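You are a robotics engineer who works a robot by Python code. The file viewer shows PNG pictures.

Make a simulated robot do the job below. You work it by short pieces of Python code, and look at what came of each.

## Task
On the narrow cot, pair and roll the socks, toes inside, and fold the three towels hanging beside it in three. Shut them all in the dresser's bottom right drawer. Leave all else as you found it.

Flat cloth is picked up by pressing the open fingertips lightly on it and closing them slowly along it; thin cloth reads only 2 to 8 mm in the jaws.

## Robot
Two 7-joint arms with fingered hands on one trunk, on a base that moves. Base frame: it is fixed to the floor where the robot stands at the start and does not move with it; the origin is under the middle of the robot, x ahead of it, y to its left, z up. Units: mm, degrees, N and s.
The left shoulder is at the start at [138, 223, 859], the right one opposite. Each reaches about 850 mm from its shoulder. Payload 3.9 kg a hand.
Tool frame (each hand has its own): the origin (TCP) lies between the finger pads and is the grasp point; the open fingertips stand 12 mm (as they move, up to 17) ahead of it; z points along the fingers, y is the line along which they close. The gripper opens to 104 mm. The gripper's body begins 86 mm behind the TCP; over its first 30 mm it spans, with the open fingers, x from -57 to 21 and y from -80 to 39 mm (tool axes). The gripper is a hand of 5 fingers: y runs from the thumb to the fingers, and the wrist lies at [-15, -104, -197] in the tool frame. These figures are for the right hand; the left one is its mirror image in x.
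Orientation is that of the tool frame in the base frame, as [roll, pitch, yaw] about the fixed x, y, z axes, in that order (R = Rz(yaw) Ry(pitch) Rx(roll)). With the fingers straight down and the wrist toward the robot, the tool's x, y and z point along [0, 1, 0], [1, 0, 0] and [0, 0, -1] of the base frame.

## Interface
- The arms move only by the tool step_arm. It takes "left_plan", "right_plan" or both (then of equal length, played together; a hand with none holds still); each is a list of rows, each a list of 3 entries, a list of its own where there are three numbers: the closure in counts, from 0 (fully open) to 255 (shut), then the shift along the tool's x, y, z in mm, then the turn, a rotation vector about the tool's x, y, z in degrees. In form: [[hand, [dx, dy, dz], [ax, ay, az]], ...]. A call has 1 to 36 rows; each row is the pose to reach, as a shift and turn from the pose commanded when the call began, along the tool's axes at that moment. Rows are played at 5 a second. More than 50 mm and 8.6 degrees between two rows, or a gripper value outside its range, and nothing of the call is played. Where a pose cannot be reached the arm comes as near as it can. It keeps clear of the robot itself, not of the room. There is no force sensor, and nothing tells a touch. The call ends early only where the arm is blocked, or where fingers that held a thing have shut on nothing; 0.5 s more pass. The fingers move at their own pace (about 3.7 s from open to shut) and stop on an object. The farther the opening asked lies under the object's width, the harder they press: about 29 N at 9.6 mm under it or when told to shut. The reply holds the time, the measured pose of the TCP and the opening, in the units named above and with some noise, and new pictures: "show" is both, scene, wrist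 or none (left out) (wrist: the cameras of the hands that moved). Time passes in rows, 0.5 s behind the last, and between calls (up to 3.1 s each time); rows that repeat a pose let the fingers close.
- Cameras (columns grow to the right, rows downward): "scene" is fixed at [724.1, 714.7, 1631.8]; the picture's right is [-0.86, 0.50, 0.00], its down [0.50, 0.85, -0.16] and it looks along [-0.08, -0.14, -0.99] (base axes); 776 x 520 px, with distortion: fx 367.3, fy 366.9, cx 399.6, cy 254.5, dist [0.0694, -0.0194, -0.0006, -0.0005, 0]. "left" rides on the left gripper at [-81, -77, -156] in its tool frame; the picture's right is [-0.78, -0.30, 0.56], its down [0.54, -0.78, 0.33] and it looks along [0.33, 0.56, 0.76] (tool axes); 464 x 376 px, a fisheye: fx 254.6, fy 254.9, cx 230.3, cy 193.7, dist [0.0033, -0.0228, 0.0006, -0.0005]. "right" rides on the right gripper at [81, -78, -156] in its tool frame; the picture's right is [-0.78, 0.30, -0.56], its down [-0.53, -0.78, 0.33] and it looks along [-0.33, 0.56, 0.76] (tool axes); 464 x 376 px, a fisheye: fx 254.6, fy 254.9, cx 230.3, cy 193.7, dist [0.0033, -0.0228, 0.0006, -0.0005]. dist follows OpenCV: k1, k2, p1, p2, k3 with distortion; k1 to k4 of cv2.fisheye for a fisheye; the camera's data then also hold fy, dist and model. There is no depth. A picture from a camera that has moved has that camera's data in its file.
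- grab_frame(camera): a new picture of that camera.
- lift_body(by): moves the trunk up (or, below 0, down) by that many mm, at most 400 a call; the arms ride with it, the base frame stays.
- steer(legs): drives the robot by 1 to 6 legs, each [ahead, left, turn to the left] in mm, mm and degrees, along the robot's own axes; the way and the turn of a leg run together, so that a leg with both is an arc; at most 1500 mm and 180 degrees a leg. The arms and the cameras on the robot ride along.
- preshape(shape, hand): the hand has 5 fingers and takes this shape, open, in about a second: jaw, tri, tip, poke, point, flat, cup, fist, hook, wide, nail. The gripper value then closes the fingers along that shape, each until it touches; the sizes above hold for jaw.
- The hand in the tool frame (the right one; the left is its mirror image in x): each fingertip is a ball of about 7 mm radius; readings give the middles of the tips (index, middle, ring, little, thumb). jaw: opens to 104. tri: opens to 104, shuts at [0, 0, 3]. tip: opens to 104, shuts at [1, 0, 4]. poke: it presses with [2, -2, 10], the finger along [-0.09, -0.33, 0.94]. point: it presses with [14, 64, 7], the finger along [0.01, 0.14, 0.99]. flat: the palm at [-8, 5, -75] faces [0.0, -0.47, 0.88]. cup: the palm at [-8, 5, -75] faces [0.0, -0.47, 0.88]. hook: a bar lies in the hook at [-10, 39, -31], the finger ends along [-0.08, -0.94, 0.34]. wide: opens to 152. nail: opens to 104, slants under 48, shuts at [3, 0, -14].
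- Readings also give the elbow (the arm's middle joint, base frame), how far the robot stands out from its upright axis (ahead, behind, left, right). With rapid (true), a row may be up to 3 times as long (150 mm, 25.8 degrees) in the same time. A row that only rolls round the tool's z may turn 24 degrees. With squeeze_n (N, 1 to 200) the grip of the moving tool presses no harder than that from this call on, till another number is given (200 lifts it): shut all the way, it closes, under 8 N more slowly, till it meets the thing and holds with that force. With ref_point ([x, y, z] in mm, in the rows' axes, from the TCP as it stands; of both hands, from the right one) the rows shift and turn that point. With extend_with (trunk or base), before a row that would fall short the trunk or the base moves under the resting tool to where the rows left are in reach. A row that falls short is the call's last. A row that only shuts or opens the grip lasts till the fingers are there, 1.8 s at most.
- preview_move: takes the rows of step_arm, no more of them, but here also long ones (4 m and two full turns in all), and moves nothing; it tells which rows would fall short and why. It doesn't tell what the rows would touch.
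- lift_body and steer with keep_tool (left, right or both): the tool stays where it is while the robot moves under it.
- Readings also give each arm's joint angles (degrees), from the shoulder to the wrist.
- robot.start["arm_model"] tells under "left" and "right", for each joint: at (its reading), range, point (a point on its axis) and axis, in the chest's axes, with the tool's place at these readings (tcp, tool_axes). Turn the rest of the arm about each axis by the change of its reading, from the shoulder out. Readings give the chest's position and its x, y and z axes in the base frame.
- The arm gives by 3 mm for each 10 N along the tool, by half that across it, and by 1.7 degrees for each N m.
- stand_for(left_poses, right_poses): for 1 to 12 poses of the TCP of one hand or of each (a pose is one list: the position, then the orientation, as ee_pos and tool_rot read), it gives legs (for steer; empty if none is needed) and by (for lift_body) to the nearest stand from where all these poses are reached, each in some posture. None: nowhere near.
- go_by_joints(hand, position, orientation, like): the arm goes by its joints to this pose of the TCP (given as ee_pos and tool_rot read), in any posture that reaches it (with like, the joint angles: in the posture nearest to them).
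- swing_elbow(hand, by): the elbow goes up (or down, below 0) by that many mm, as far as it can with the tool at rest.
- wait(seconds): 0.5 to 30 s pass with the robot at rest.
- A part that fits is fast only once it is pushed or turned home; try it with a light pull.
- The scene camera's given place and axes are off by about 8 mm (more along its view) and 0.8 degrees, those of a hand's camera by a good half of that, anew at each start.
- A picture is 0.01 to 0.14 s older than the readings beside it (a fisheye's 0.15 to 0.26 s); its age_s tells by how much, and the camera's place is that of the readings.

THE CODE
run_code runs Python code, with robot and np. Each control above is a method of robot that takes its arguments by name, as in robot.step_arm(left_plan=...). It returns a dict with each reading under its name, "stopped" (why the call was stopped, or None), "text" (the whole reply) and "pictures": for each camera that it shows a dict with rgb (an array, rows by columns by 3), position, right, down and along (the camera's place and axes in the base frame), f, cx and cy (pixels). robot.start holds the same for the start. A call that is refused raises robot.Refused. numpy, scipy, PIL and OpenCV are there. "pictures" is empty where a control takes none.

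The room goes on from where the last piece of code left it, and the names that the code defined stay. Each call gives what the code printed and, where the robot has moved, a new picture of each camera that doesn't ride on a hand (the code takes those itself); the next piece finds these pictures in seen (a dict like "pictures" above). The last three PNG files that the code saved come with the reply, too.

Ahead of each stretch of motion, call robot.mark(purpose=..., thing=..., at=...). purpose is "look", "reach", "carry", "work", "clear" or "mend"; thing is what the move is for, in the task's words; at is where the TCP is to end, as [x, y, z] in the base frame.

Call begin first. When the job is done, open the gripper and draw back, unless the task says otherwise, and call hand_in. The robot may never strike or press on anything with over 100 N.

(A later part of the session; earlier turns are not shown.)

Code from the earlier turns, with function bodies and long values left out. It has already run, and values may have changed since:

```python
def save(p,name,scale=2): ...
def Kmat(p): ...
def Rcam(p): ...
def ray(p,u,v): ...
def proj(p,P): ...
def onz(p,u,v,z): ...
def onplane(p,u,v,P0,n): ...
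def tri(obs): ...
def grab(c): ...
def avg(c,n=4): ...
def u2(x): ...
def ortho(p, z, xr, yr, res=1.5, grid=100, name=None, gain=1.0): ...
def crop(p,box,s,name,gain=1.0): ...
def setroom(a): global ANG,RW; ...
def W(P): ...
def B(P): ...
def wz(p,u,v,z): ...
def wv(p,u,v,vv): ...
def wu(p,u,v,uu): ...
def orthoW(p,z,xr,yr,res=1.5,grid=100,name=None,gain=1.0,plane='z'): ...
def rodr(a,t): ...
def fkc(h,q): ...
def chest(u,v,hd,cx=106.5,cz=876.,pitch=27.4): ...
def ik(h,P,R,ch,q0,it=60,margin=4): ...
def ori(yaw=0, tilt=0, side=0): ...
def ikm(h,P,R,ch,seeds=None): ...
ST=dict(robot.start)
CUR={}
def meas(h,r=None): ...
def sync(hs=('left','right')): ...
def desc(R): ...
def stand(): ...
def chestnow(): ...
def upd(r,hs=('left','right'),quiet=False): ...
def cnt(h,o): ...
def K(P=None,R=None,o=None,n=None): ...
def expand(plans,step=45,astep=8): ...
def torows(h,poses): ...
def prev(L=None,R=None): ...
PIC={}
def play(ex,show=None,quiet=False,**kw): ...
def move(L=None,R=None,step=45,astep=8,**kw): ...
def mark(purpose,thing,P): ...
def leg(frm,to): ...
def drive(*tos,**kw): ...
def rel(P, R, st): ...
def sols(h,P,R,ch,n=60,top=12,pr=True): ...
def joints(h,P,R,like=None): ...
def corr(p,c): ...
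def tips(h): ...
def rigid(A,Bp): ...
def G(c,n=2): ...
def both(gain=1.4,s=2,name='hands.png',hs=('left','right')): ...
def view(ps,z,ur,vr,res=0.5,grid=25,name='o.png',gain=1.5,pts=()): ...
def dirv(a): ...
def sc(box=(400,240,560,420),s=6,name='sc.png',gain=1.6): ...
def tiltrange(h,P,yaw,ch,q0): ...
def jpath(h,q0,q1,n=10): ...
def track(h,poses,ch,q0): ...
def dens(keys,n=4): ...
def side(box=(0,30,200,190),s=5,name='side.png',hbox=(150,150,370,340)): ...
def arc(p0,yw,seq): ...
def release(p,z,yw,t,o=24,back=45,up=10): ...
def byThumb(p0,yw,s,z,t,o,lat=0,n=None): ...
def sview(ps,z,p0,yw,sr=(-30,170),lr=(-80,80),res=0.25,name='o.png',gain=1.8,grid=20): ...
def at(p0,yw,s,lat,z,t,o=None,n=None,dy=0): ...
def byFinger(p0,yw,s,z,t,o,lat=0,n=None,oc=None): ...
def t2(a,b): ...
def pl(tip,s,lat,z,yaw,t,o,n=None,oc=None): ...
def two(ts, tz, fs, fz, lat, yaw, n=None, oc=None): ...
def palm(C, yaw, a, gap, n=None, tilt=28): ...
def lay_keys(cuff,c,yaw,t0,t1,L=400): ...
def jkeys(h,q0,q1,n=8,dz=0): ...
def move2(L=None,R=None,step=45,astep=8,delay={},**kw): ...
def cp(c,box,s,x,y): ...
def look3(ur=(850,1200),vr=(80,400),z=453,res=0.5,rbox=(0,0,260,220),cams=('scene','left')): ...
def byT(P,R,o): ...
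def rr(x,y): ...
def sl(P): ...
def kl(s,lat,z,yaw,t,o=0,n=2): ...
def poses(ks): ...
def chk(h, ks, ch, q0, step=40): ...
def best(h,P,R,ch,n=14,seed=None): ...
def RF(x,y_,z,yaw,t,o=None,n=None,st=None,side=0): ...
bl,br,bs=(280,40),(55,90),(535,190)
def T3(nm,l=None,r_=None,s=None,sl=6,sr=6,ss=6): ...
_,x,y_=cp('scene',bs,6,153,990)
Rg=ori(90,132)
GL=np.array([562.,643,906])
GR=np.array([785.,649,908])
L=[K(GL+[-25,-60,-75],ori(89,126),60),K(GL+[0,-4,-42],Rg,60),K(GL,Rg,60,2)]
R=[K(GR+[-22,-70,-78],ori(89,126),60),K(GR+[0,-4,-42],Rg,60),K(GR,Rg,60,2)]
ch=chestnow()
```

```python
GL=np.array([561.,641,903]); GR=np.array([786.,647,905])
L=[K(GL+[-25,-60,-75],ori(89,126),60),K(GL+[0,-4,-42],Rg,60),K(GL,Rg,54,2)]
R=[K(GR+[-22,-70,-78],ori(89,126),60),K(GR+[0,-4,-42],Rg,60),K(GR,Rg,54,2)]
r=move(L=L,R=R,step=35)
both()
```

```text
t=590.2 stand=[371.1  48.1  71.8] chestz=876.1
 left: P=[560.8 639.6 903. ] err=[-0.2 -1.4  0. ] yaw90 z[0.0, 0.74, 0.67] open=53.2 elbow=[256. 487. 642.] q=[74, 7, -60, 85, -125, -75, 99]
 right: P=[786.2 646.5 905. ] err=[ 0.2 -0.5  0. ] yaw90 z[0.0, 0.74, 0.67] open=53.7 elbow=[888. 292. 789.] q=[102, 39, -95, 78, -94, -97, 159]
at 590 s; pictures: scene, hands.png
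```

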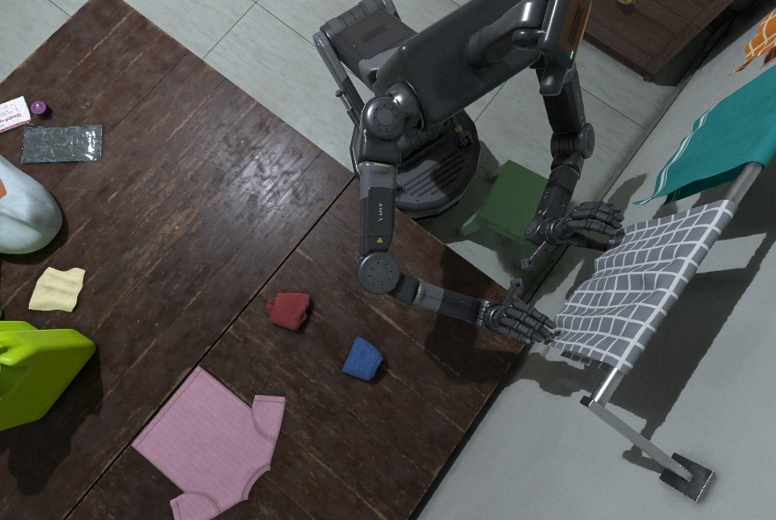

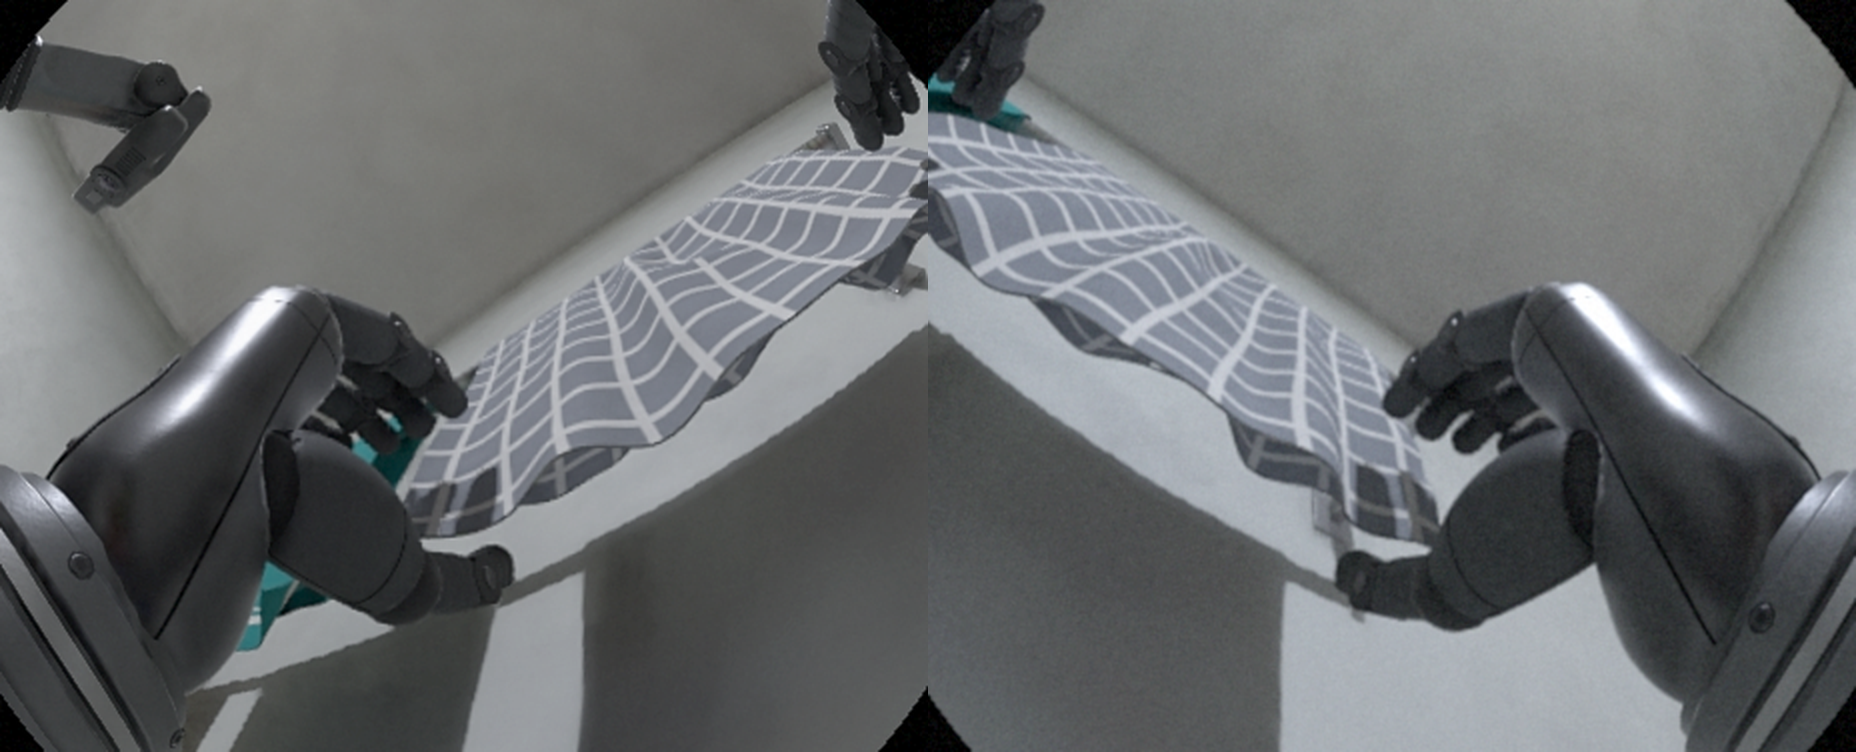

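```python
r=move(L=[K(o=0,n=8),K(n=2)],R=[K(o=0,n=8),K(n=2)],squeeze_n=25)
mark('carry','gray towel',(740,380,1080))
r=move(L=[K(GL+[-4,-70,12],ori(90,120),0,3)],R=[K(GR+[4,-76,10],ori(90,120),0,3)])
both()
```

```text
t=594.2 stand=[371.1  48.1  71.8] chestz=876.1
 left: P=[561.  639.4 903.2] err=[-0.  -1.6  0.2] yaw90 z[0.0, 0.74, 0.67] open=6.5 elbow=[256. 487. 642.] q=[74, 7, -60, 85, -125, -75, 99]
 right: P=[786.1 646.5 904.9] err=[ 0.1 -0.5 -0.1] yaw90 z[0.0, 0.74, 0.67] open=7.7 elbow=[888. 292. 789.] q=[102, 39, -95, 78, -94, -97, 159]
t=595.7 stand=[371.1  48.1  71.8] chestz=875.3
 left: P=[556.3 569.6 914.7] err=[-0.7 -1.4 -0.3] yaw90 z[0.0, 0.87, 0.5] open=2.8 elbow=[264. 439. 600.] q=[64, 3, -59, 105, -117, -64, 78]
 right: P=[789.2 570.3 914.6] err=[-0.8 -0.7 -0.4] yaw90 z[0.0, 0.87, 0.5] open=7.2 elbow=[939. 193. 816.] q=[105, 59, -98, 108, -90, -86, 149]
at 598 s; pictures: scene, hands.png
```

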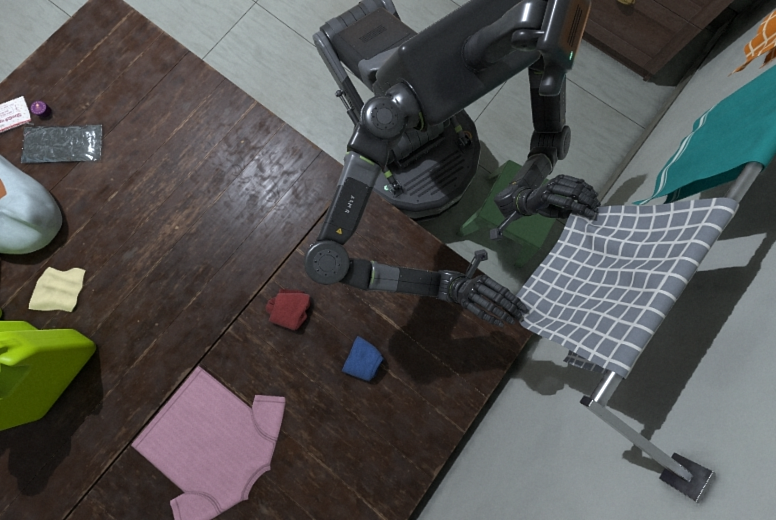

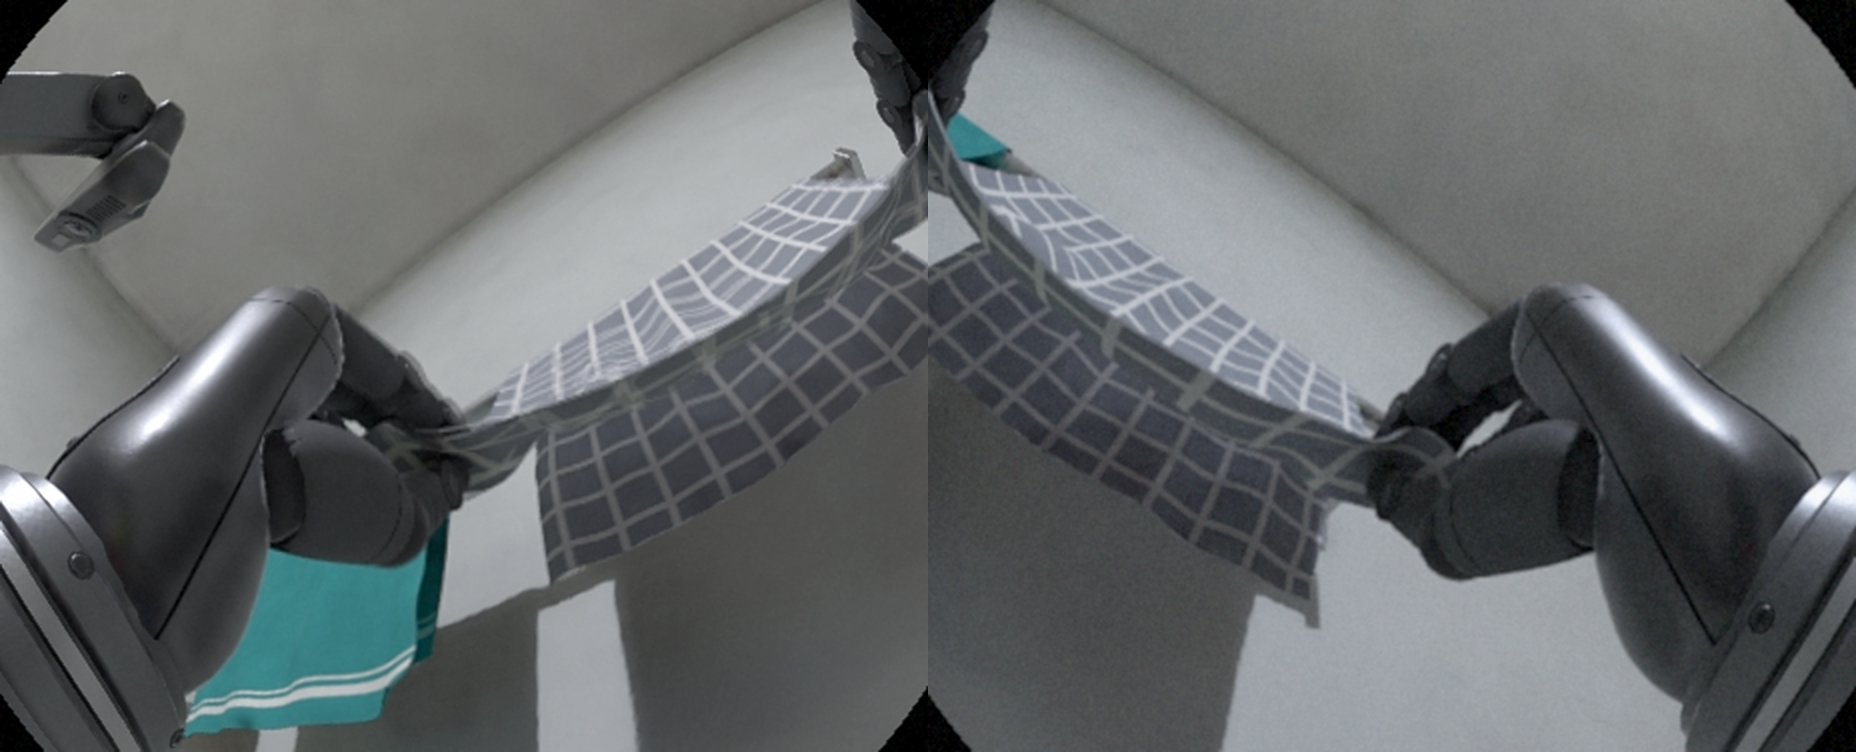

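```python
def BI(c,z,yaw,t,w,o=0,n=None,dt=0):
    # both hands: centre c, half-width w; dt: toe-in yaw
    c=np.array(c,float)
    return K((*(c+w*dirv(yaw+90)),z),ori(yaw-dt,t),o,n),K((*(c-w*dirv(yaw+90)),z),ori(yaw+dt,t),o,n)
def mv(ks,check=True,**kw):
    L=[k[0] for k in ks]; R=[k[1] for k in ks]
    if check:
        r=prev(L=[k for k in L],R=[k for k in R]) if check==2 else robot.preview_move(**{h+'_plan':torows(h,e) for h,e in expand({'left':[dict(k,n=None) for k in L],'right':[dict(k,n=None) for k in R]},1e9,170).items()})
        if 'every row' not in r['text']: print('NOT MOVED',r['text']); return None
    return move(L=L,R=R,**kw)
r=mv([BI((655,450),965,90,92,119)],step=35)
if r:
    r=drive((340,-140,72))
    both()
```

```text
NOT MOVED left hand would fall short: row 1 (row 1: the arm would meet the robot's body; short by 4.0 mm and 1.0 degrees; the last pose is in reach with the trunk moved by 50.0 mm; with extend_with the robot looks for a place from which the rows are in reach)
right hand would fall short: row 1 (row 1: joint 4 at its end (1 is at the shoulder); short by 14.0 mm and 3.0 degrees; the last pose is in reach with the trunk moved by 50.0 mm; with extend_with the robot looks for a place from which the rows are in reach)
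left fingertips at the last pose, as now bent (base frame): [[328.0, 622.0, 977.0], [315.0, 616.0, 972.0], [302.0, 607.0, 967.0], [292.0, 590.0, 969.0], [327.0, 615.0, 968.0]]
right fingertips at the last pose, as now bent (base frame): [[542.0, 709.0, 978.0], [557.0, 714.0, 975.0], [574.0, 718.0, 971.0], [592.0, 712.0, 973.0], [547.0, 707.0, 963.0]]
at 602 s; pictures: scene
```

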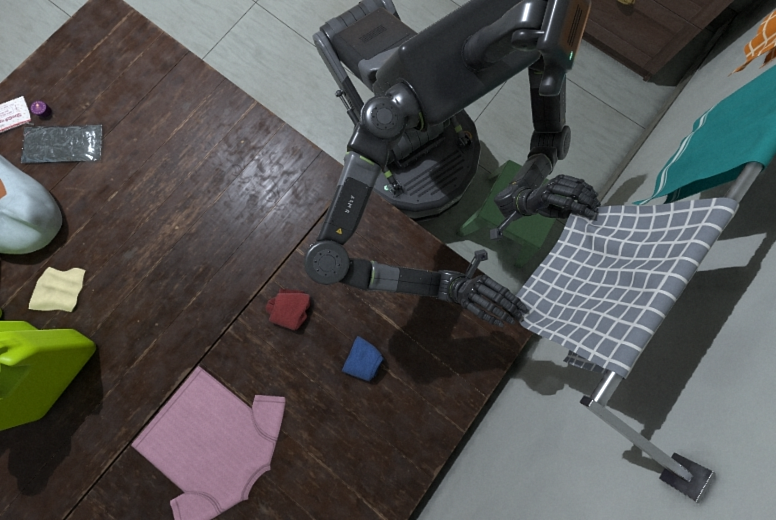

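```python
r=mv([BI((665,530),935,90,118,120)],step=30)
if r:
    r=drive((335,-240,72))
    both()
```

```text
t=607.4 stand=[371.1  48.2  71.8] chestz=875.3
 left: P=[544.3 529.3 935.1] err=[-0.7 -0.7  0.1] yaw90 z[-0.0, 0.88, 0.47] open=0.0 elbow=[274. 419. 588.] q=[60, 0, -60, 114, -116, -61, 68]
 right: P=[784.2 529.9 934.9] err=[-0.8 -0.1 -0.1] yaw90 z[0.0, 0.88, 0.47] open=5.4 elbow=[949. 151. 826.] q=[106, 67, -97, 119, -89, -83, 145]
t=610.0 stand=[ 337.9 -241.1   72.3] chestz=875.5
 left: P=[507.4 245.3 935.8] err=[0. 0. 0.] yaw90 z[-0.01, 0.88, 0.47] open=0.0 elbow=[238. 133. 588.] q=[60, 0, -60, 114, -116, -61, 68]
 right: P=[747.1 247.8 935.6] err=[0. 0. 0.] yaw90 z[-0.0, 0.88, 0.47] open=2.8 elbow=[ 916. -129.  827.] q=[106, 67, -97, 119, -89, -83, 145]
at 613 s; pictures: scene, hands.png
```

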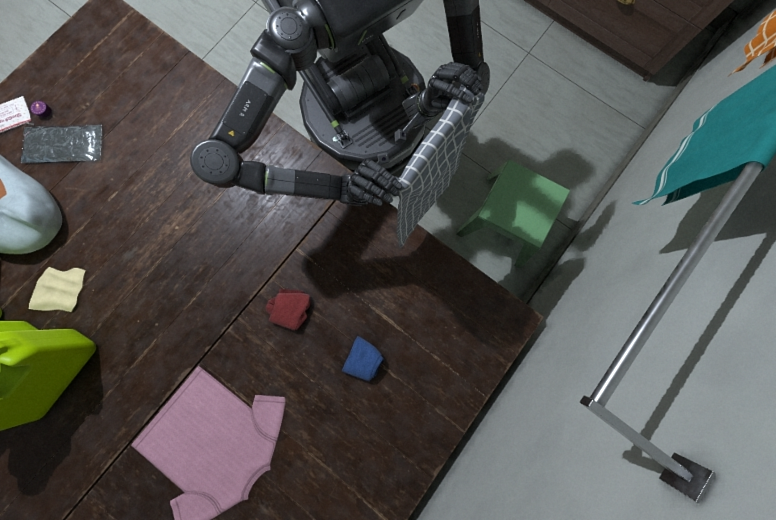

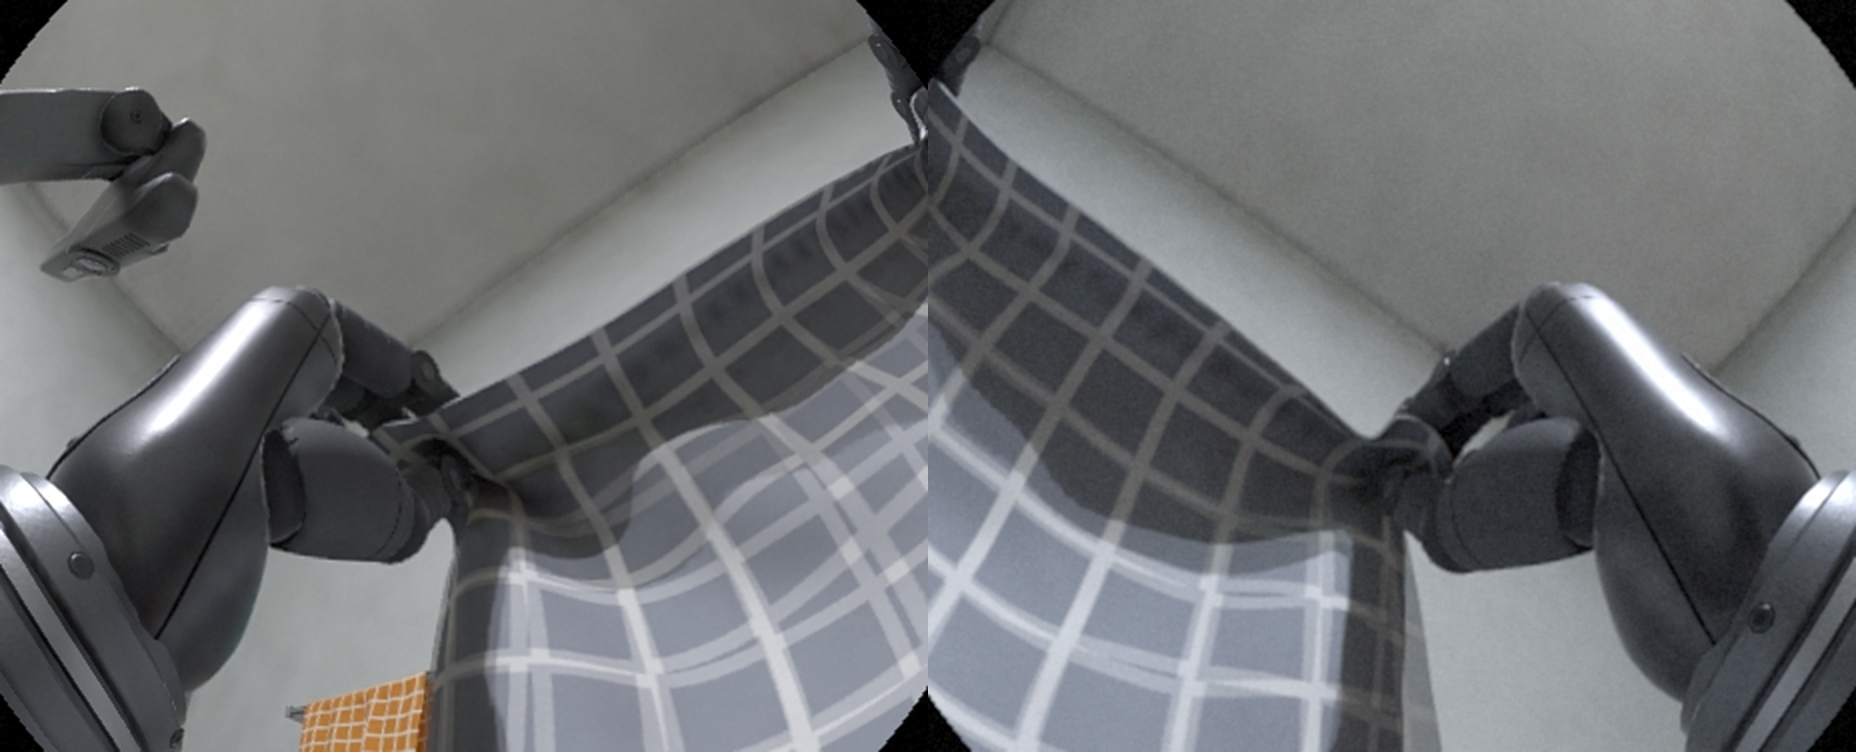

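```python
mark('carry','gray towel',(610,67,850))
r=drive((175,48,8))
r=mv([BI((620,150),920,6,124,118),BI((605,187),840,0,122,118)],step=30)
sc((330,120,540,330),4); both()
```

```text
t=616.8 stand=[171.   49.2   8.9] chestz=875.4
 left: P=[680.7 116.  935.8] err=[0. 0. 0.] yaw27 z[0.79, 0.4, 0.47] open=0.0 elbow=[460. 307. 588.] q=[60, 0, -60, 114, -116, -61, 68]
 right: P=[789.8 -96.4 935.3] err=[0. 0. 0.] yaw27 z[0.79, 0.4, 0.47] open=2.8 elbow=[ 529. -416.  826.] q=[106, 67, -97, 119, -89, -83, 145]
t=621.0 stand=[171.   49.3   8.9] chestz=875.6
 left: P=[606.3 304.4 840.1] err=[ 1.3 -0.6  0.1] yaw0 z[0.85, 0.0, 0.53] open=0.0 elbow=[305. 554. 662.] q=[44, 54, -56, 130, -120, -78, 124]
 right: P=[606.   68.1 839.9] err=[ 1.  -0.9 -0.1] yaw0 z[0.85, 0.0, 0.53] open=2.8 elbow=[ 591. -234.  662.] q=[78, 26, -100, 125, -115, -98, 70]
at 622 s; pictures: scene, sc.png, hands.png
```

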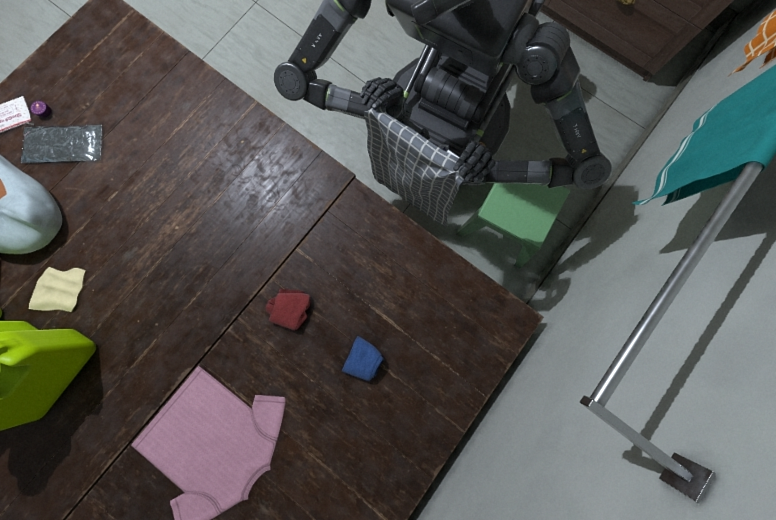

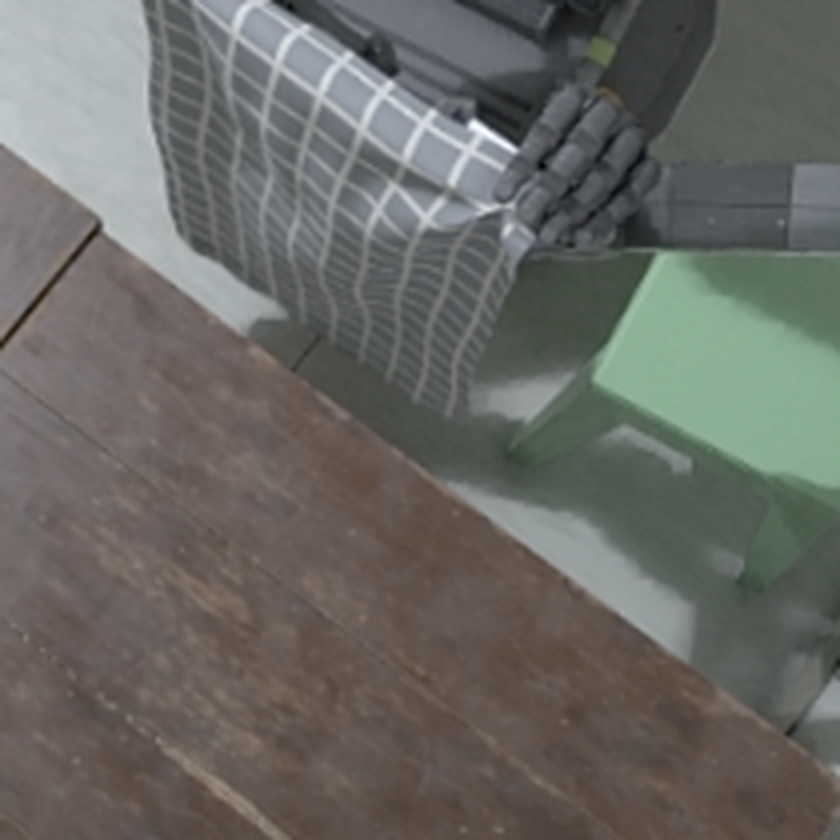

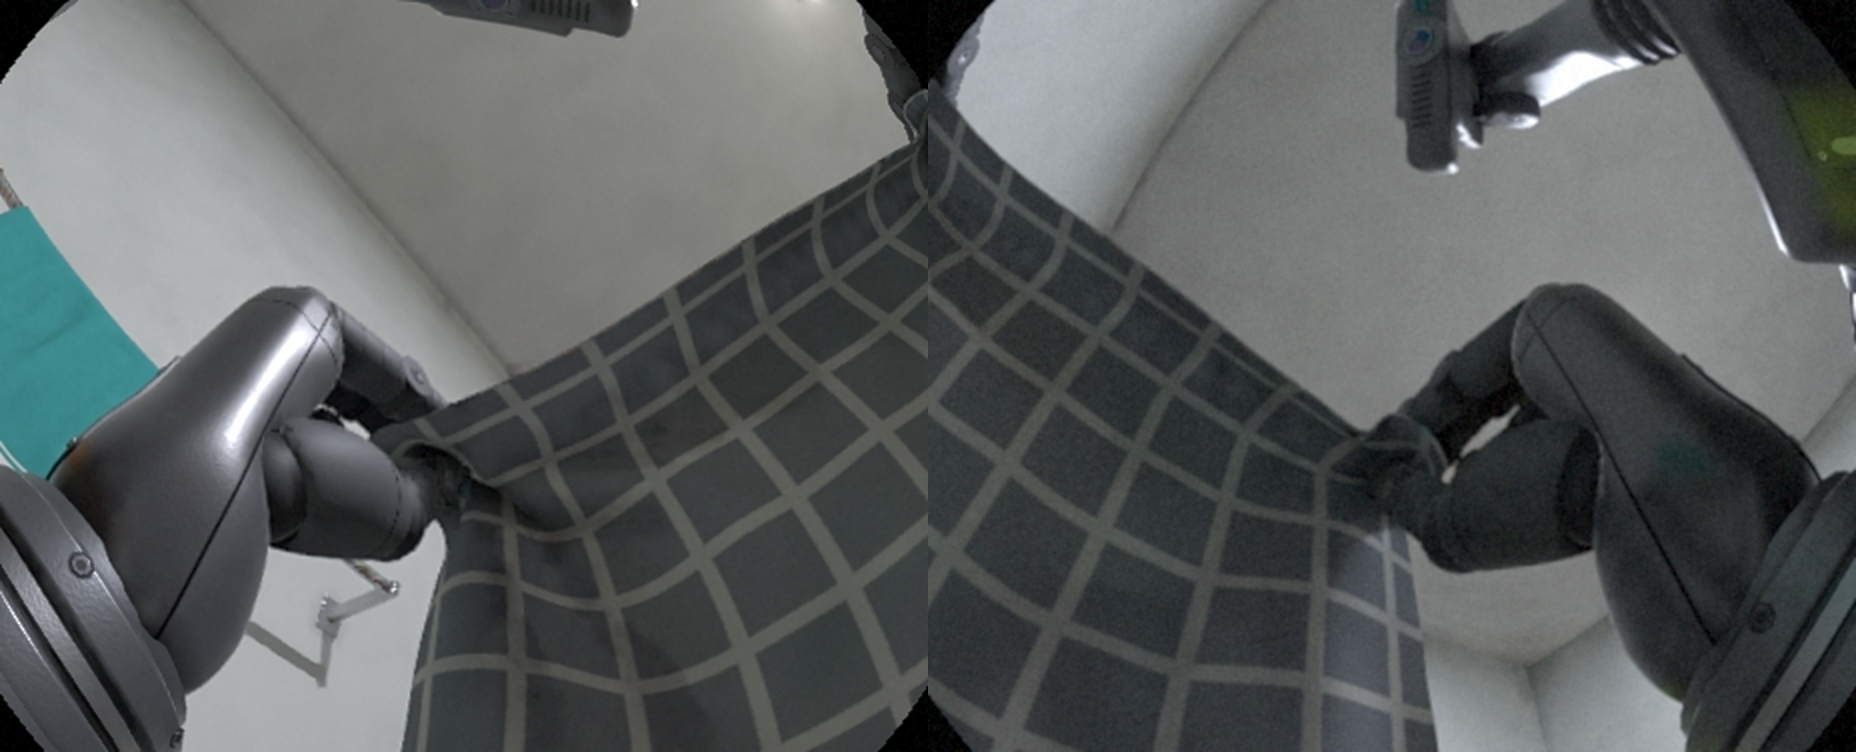

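```python
mark('work','gray towel',(1000,67,550))
r=mv([BI((660,187),770,0,112,118),BI((735,187),720,0,95,118)],step=35)
r=drive((305,48,8))
c=(CUR['left'][0]+CUR['right'][0])/2; print(c)
r=mv([BI((930,190),640,0,72,118),BI((1000,190),555,0,55,118)],step=30)
PIC['scene']=G('scene',4)
view([PIC['scene']],453,(600,1100),(-20,420),res=0.5,grid=50); both()
```

```text
t=624.0 stand=[171.   49.3   8.9] chestz=875.2
 left: P=[735.8 303.5 720.3] err=[ 0.8 -1.5  0.3] yaw-0 z[1.0, -0.01, 0.09] open=0.0 elbow=[331. 528. 636.] q=[48, 46, -56, 114, -102, -62, 126]
 right: P=[735.5  68.  719.5] err=[ 0.5 -1.  -0.5] yaw0 z[1.0, 0.0, 0.09] open=2.8 elbow=[ 555. -250.  629.] q=[68, 28, -88, 112, -91, -95, 90]
t=626.0 stand=[304.8  47.8   7.9] chestz=875.0
 left: P=[872.  292.3 719.2] err=[0. 0. 0.] yaw-1 z[1.0, -0.02, 0.09] open=0.0 elbow=[471. 523. 636.] q=[48, 46, -56, 114, -102, -63, 126]
 right: P=[867.9  56.2 718.8] err=[0. 0. 0.] yaw-1 z[1.0, -0.01, 0.09] open=2.8 elbow=[ 682. -259.  629.] q=[67, 28, -88, 112, -91, -95, 90]
[870.  174.3 719. ]
t=628.9 stand=[304.9  47.8   7.9] chestz=874.8
 left: P=[1000.1  308.2  555.4] err=[0.1 0.2 0.4] yaw-0 z[0.82, -0.0, -0.57] open=0.0 elbow=[531. 495. 632.] q=[58, 38, -57, 94, -55, -38, 103]
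 right: P=[999.5  72.5 555.5] err=[-0.5  0.5  0.5] yaw0 z[0.82, 0.0, -0.57] open=2.8 elbow=[ 690. -231.  625.] q=[68, 23, -77, 94, -49, -76, 96]
at 630 s; pictures: scene, o.png, hands.png
```

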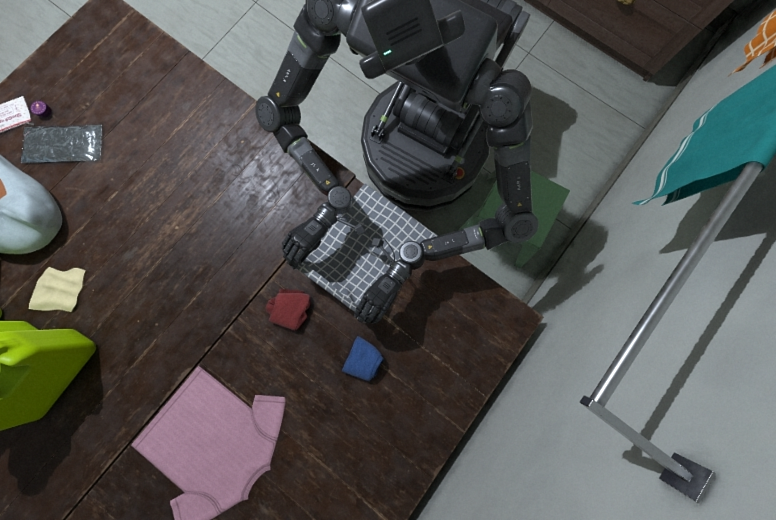

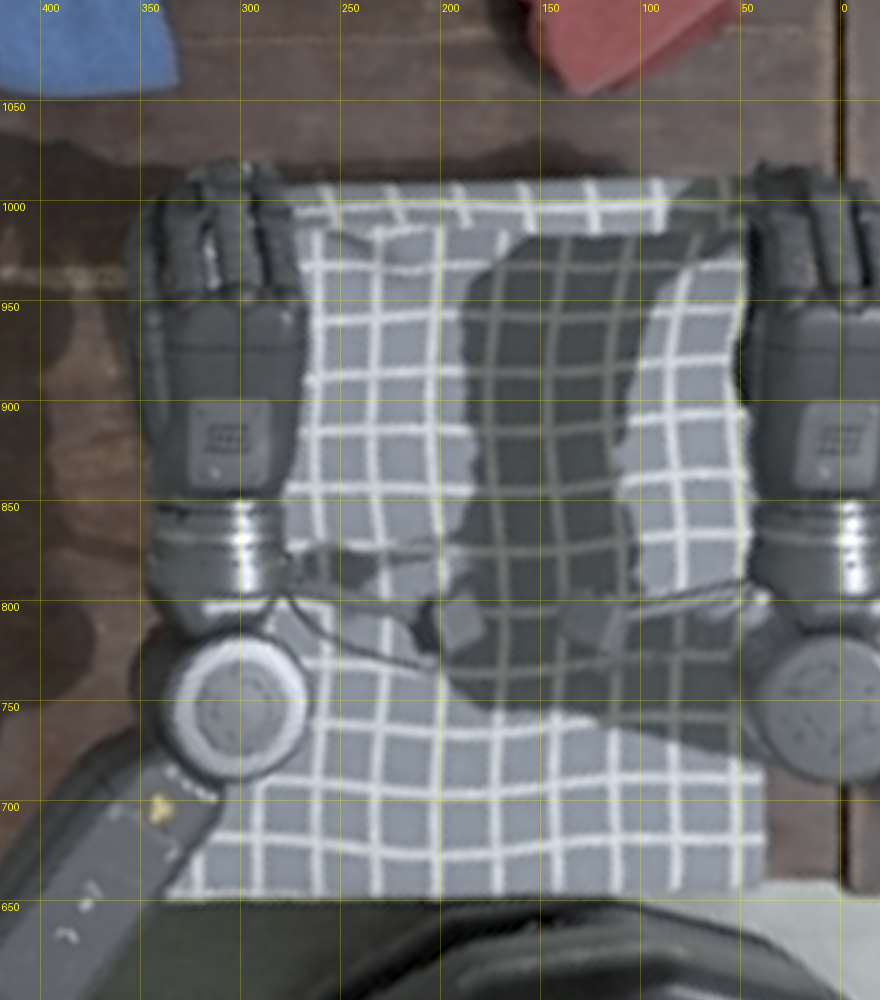

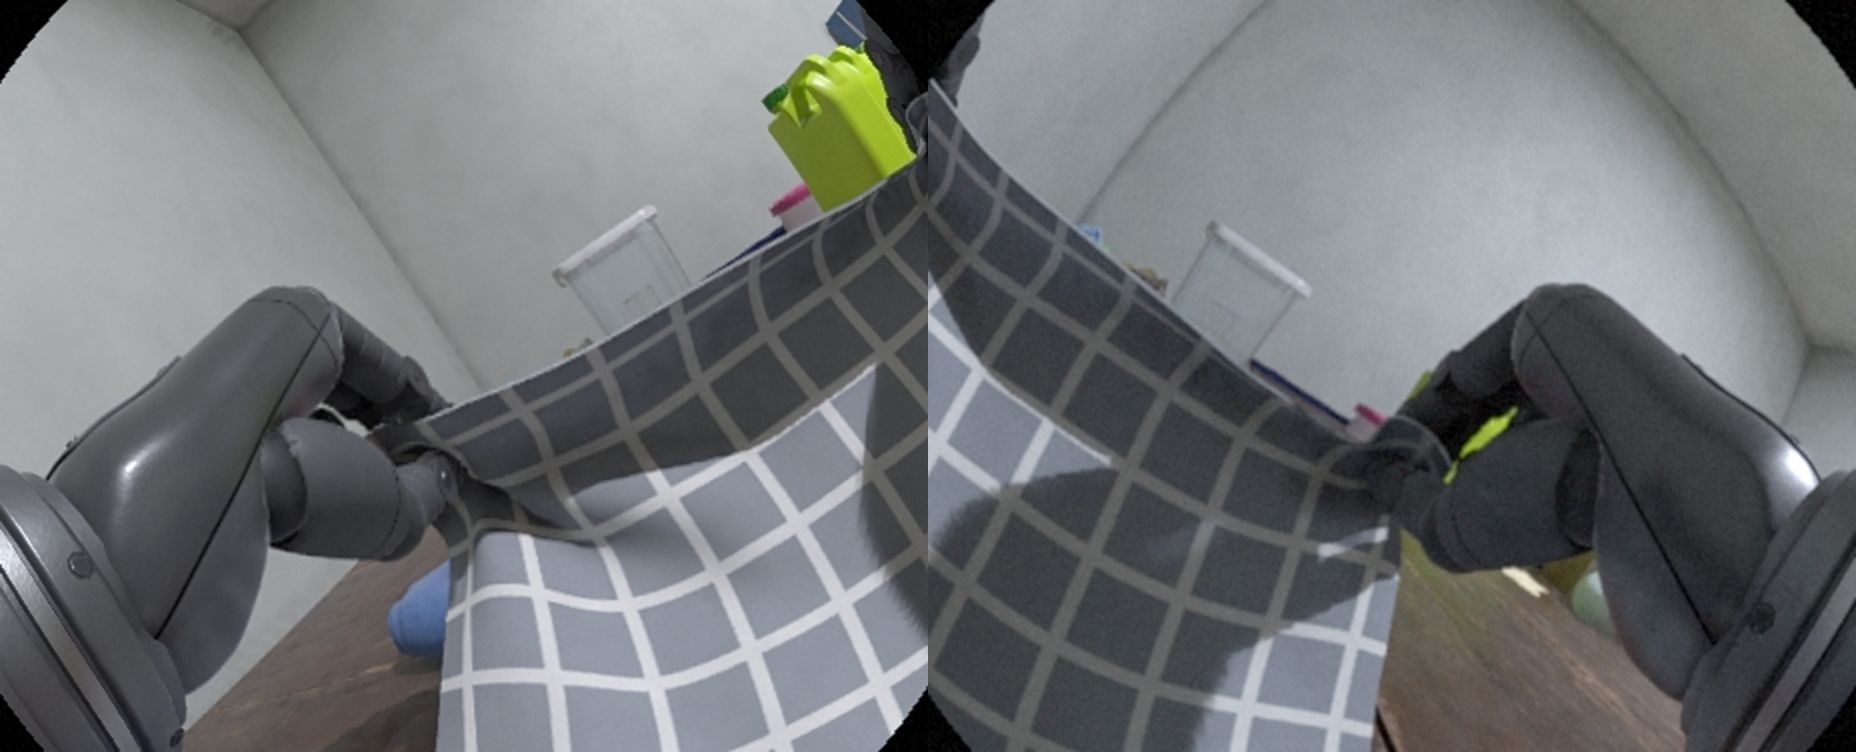

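```python
r=mv([BI((1034,190),548,0,53,118)],step=15)
PIC['scene']=G('scene',6)
view([PIC['scene']],453,(600,1100),(-20,420),res=0.5,grid=50); crop(PIC['scene'],(340,165,450,260),9,'a.png',1.3)
```

```text
t=630.6 stand=[304.9  47.8   7.9] chestz=874.8
 left: P=[1033.6  308.1  548.6] err=[-0.4  0.1  0.6] yaw0 z[0.8, 0.0, -0.6] open=0.0 elbow=[556. 478. 632.] q=[62, 34, -57, 87, -52, -35, 101]
 right: P=[1034.    72.5  548.4] err=[-0.   0.5  0.4] yaw-0 z[0.8, -0.0, -0.6] open=2.8 elbow=[ 699. -221.  631.] q=[70, 21, -75, 88, -46, -71, 97]
at 631 s; pictures: scene, o.png, a.png
```

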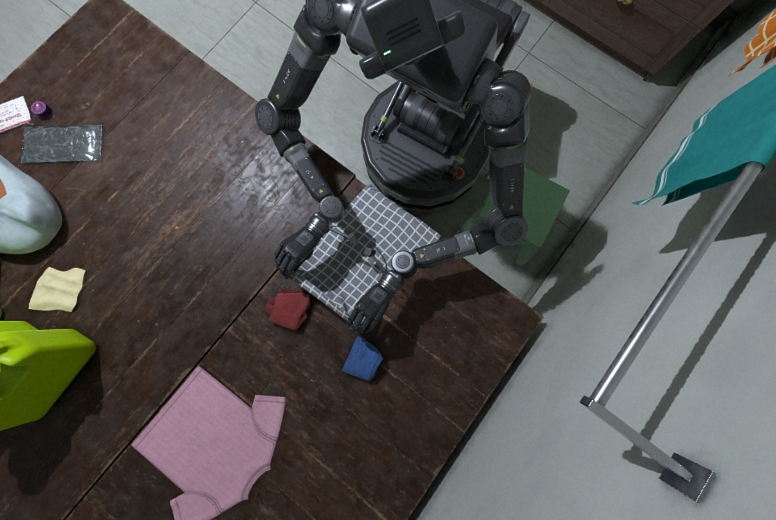

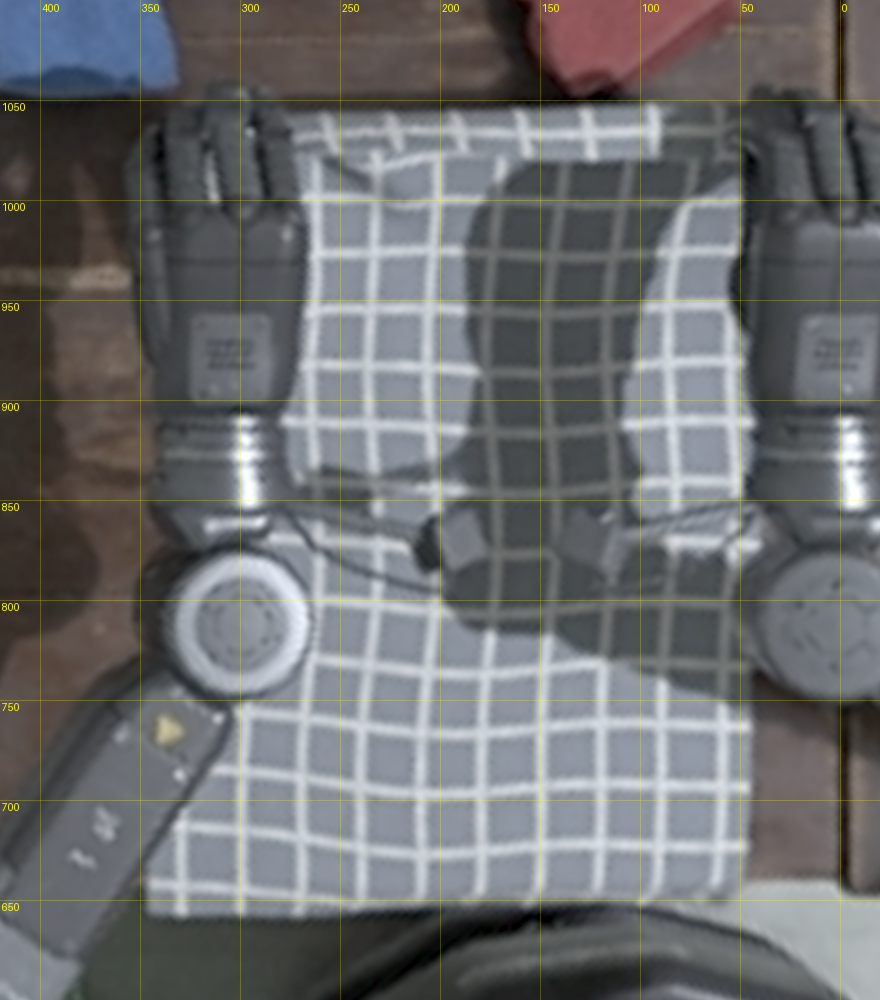

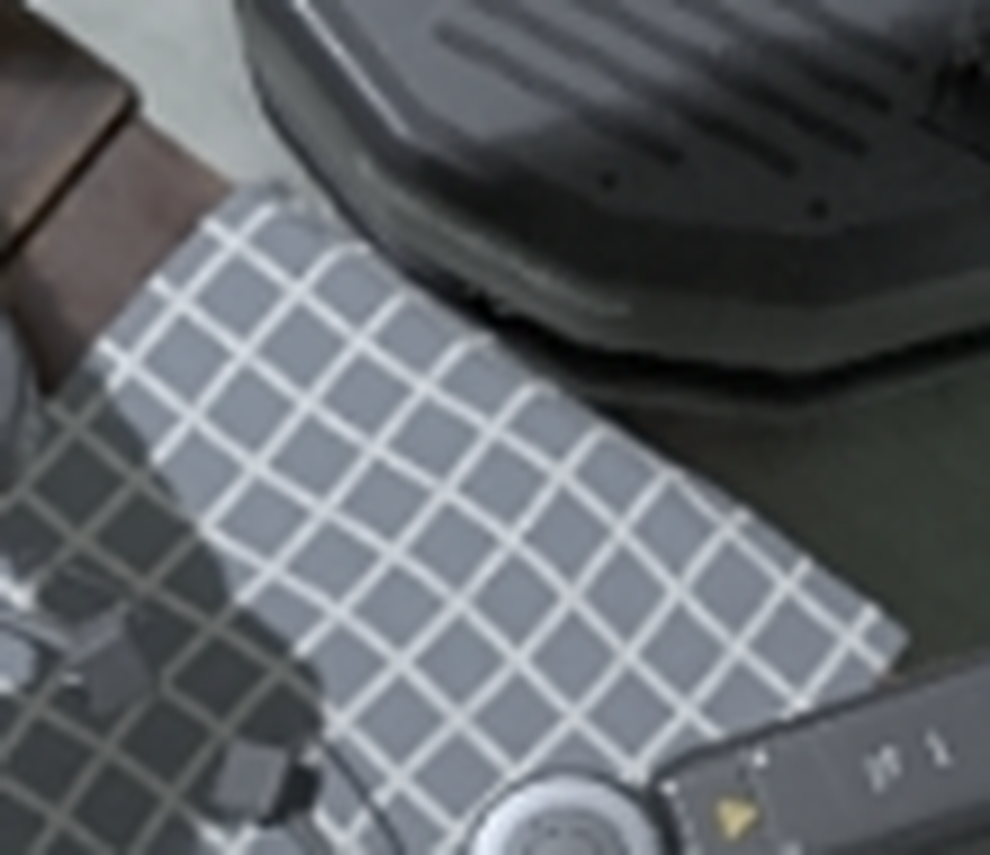

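```python
def B2(tu,tz,fu,fz,vc,w,n=None,oc=None,du=(0,0)):
    # both hands, yaw 0: thumb centre (tu,tz), finger centre (fu,fz)
    D=np.hypot(fu-tu,fz-tz); t=np.degrees(np.arctan2(fz-tz,fu-tu))+np.degrees(1/D); o=max(D-14,0); R=ori(0,t)
    return tuple(K(np.array([(tu+fu)/2+d,vc+s*w,(tz+fz)/2])-R@np.array([0,0,3.5]),R,o if oc is None else oc,n) for s,d in ((1,du[0]),(-1,du[1])))
ks=[BI((1005,191),558,0,54,118),BI((960,192),560,0,54,118),BI((912,193),545,0,55,118),BI((868,194),510,0,55,118),BI((842,194),483,0,55,118),BI((836,194),474,0,55,118,n=1)]
later=[B2(790,468,835,470,194,118),B2(640,425,680,475,196,122),B2(651,443,662,458,196,122),BI((720,196),560,0,25,122),BI((840,196),560,0,-15,122),BI((930,196),475,0,-40,122),BI((975,196),480,0,-25,122)]
r=prev(L=[k[0] for k in ks+later],R=[k[1] for k in ks+later])
r=mv(ks,step=25)
PIC['scene']=G('scene',4)
view([PIC['scene']],458,(600,1100),(-20,420),res=0.5,grid=50); both()
```

```text
left hand would fall short: row 10, 11 (row 10: joint 4 at its end (1 is at the shoulder); short by 27.0 mm and 7.0 degrees; another posture of the arm reaches the last pose; with extend_with the robot looks for a place from which the rows are in reach)
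left fingertips at the last pose, as now bent (base frame): [[791.0, 659.0, 472.0], [785.0, 675.0, 471.0], [774.0, 688.0, 480.0], [775.0, 703.0, 490.0], [789.0, 668.0, 480.0]]
right fingertips at the last pose, as now bent (base frame): [[883.0, 441.0, 472.0], [883.0, 428.0, 476.0], [889.0, 412.0, 479.0], [901.0, 400.0, 489.0], [874.0, 437.0, 480.0]]
t=634.0 stand=[304.9  47.8   7.9] chestz=874.9
 left: P=[835.6 312.  474.6] err=[-0.4 -0.   0.6] yaw0 z[0.82, 0.0, -0.58] open=0.0 elbow=[421. 525. 629.] q=[36, 48, -61, 107, -79, -52, 119]
 right: P=[835.5  76.6 474.1] err=[-0.5  0.6  0.1] yaw-0 z[0.82, 0.0, -0.58] open=2.8 elbow=[ 613. -235.  573.] q=[52, 21, -88, 100, -66, -92, 100]
at 634 s; pictures: scene, o.png, hands.png
```

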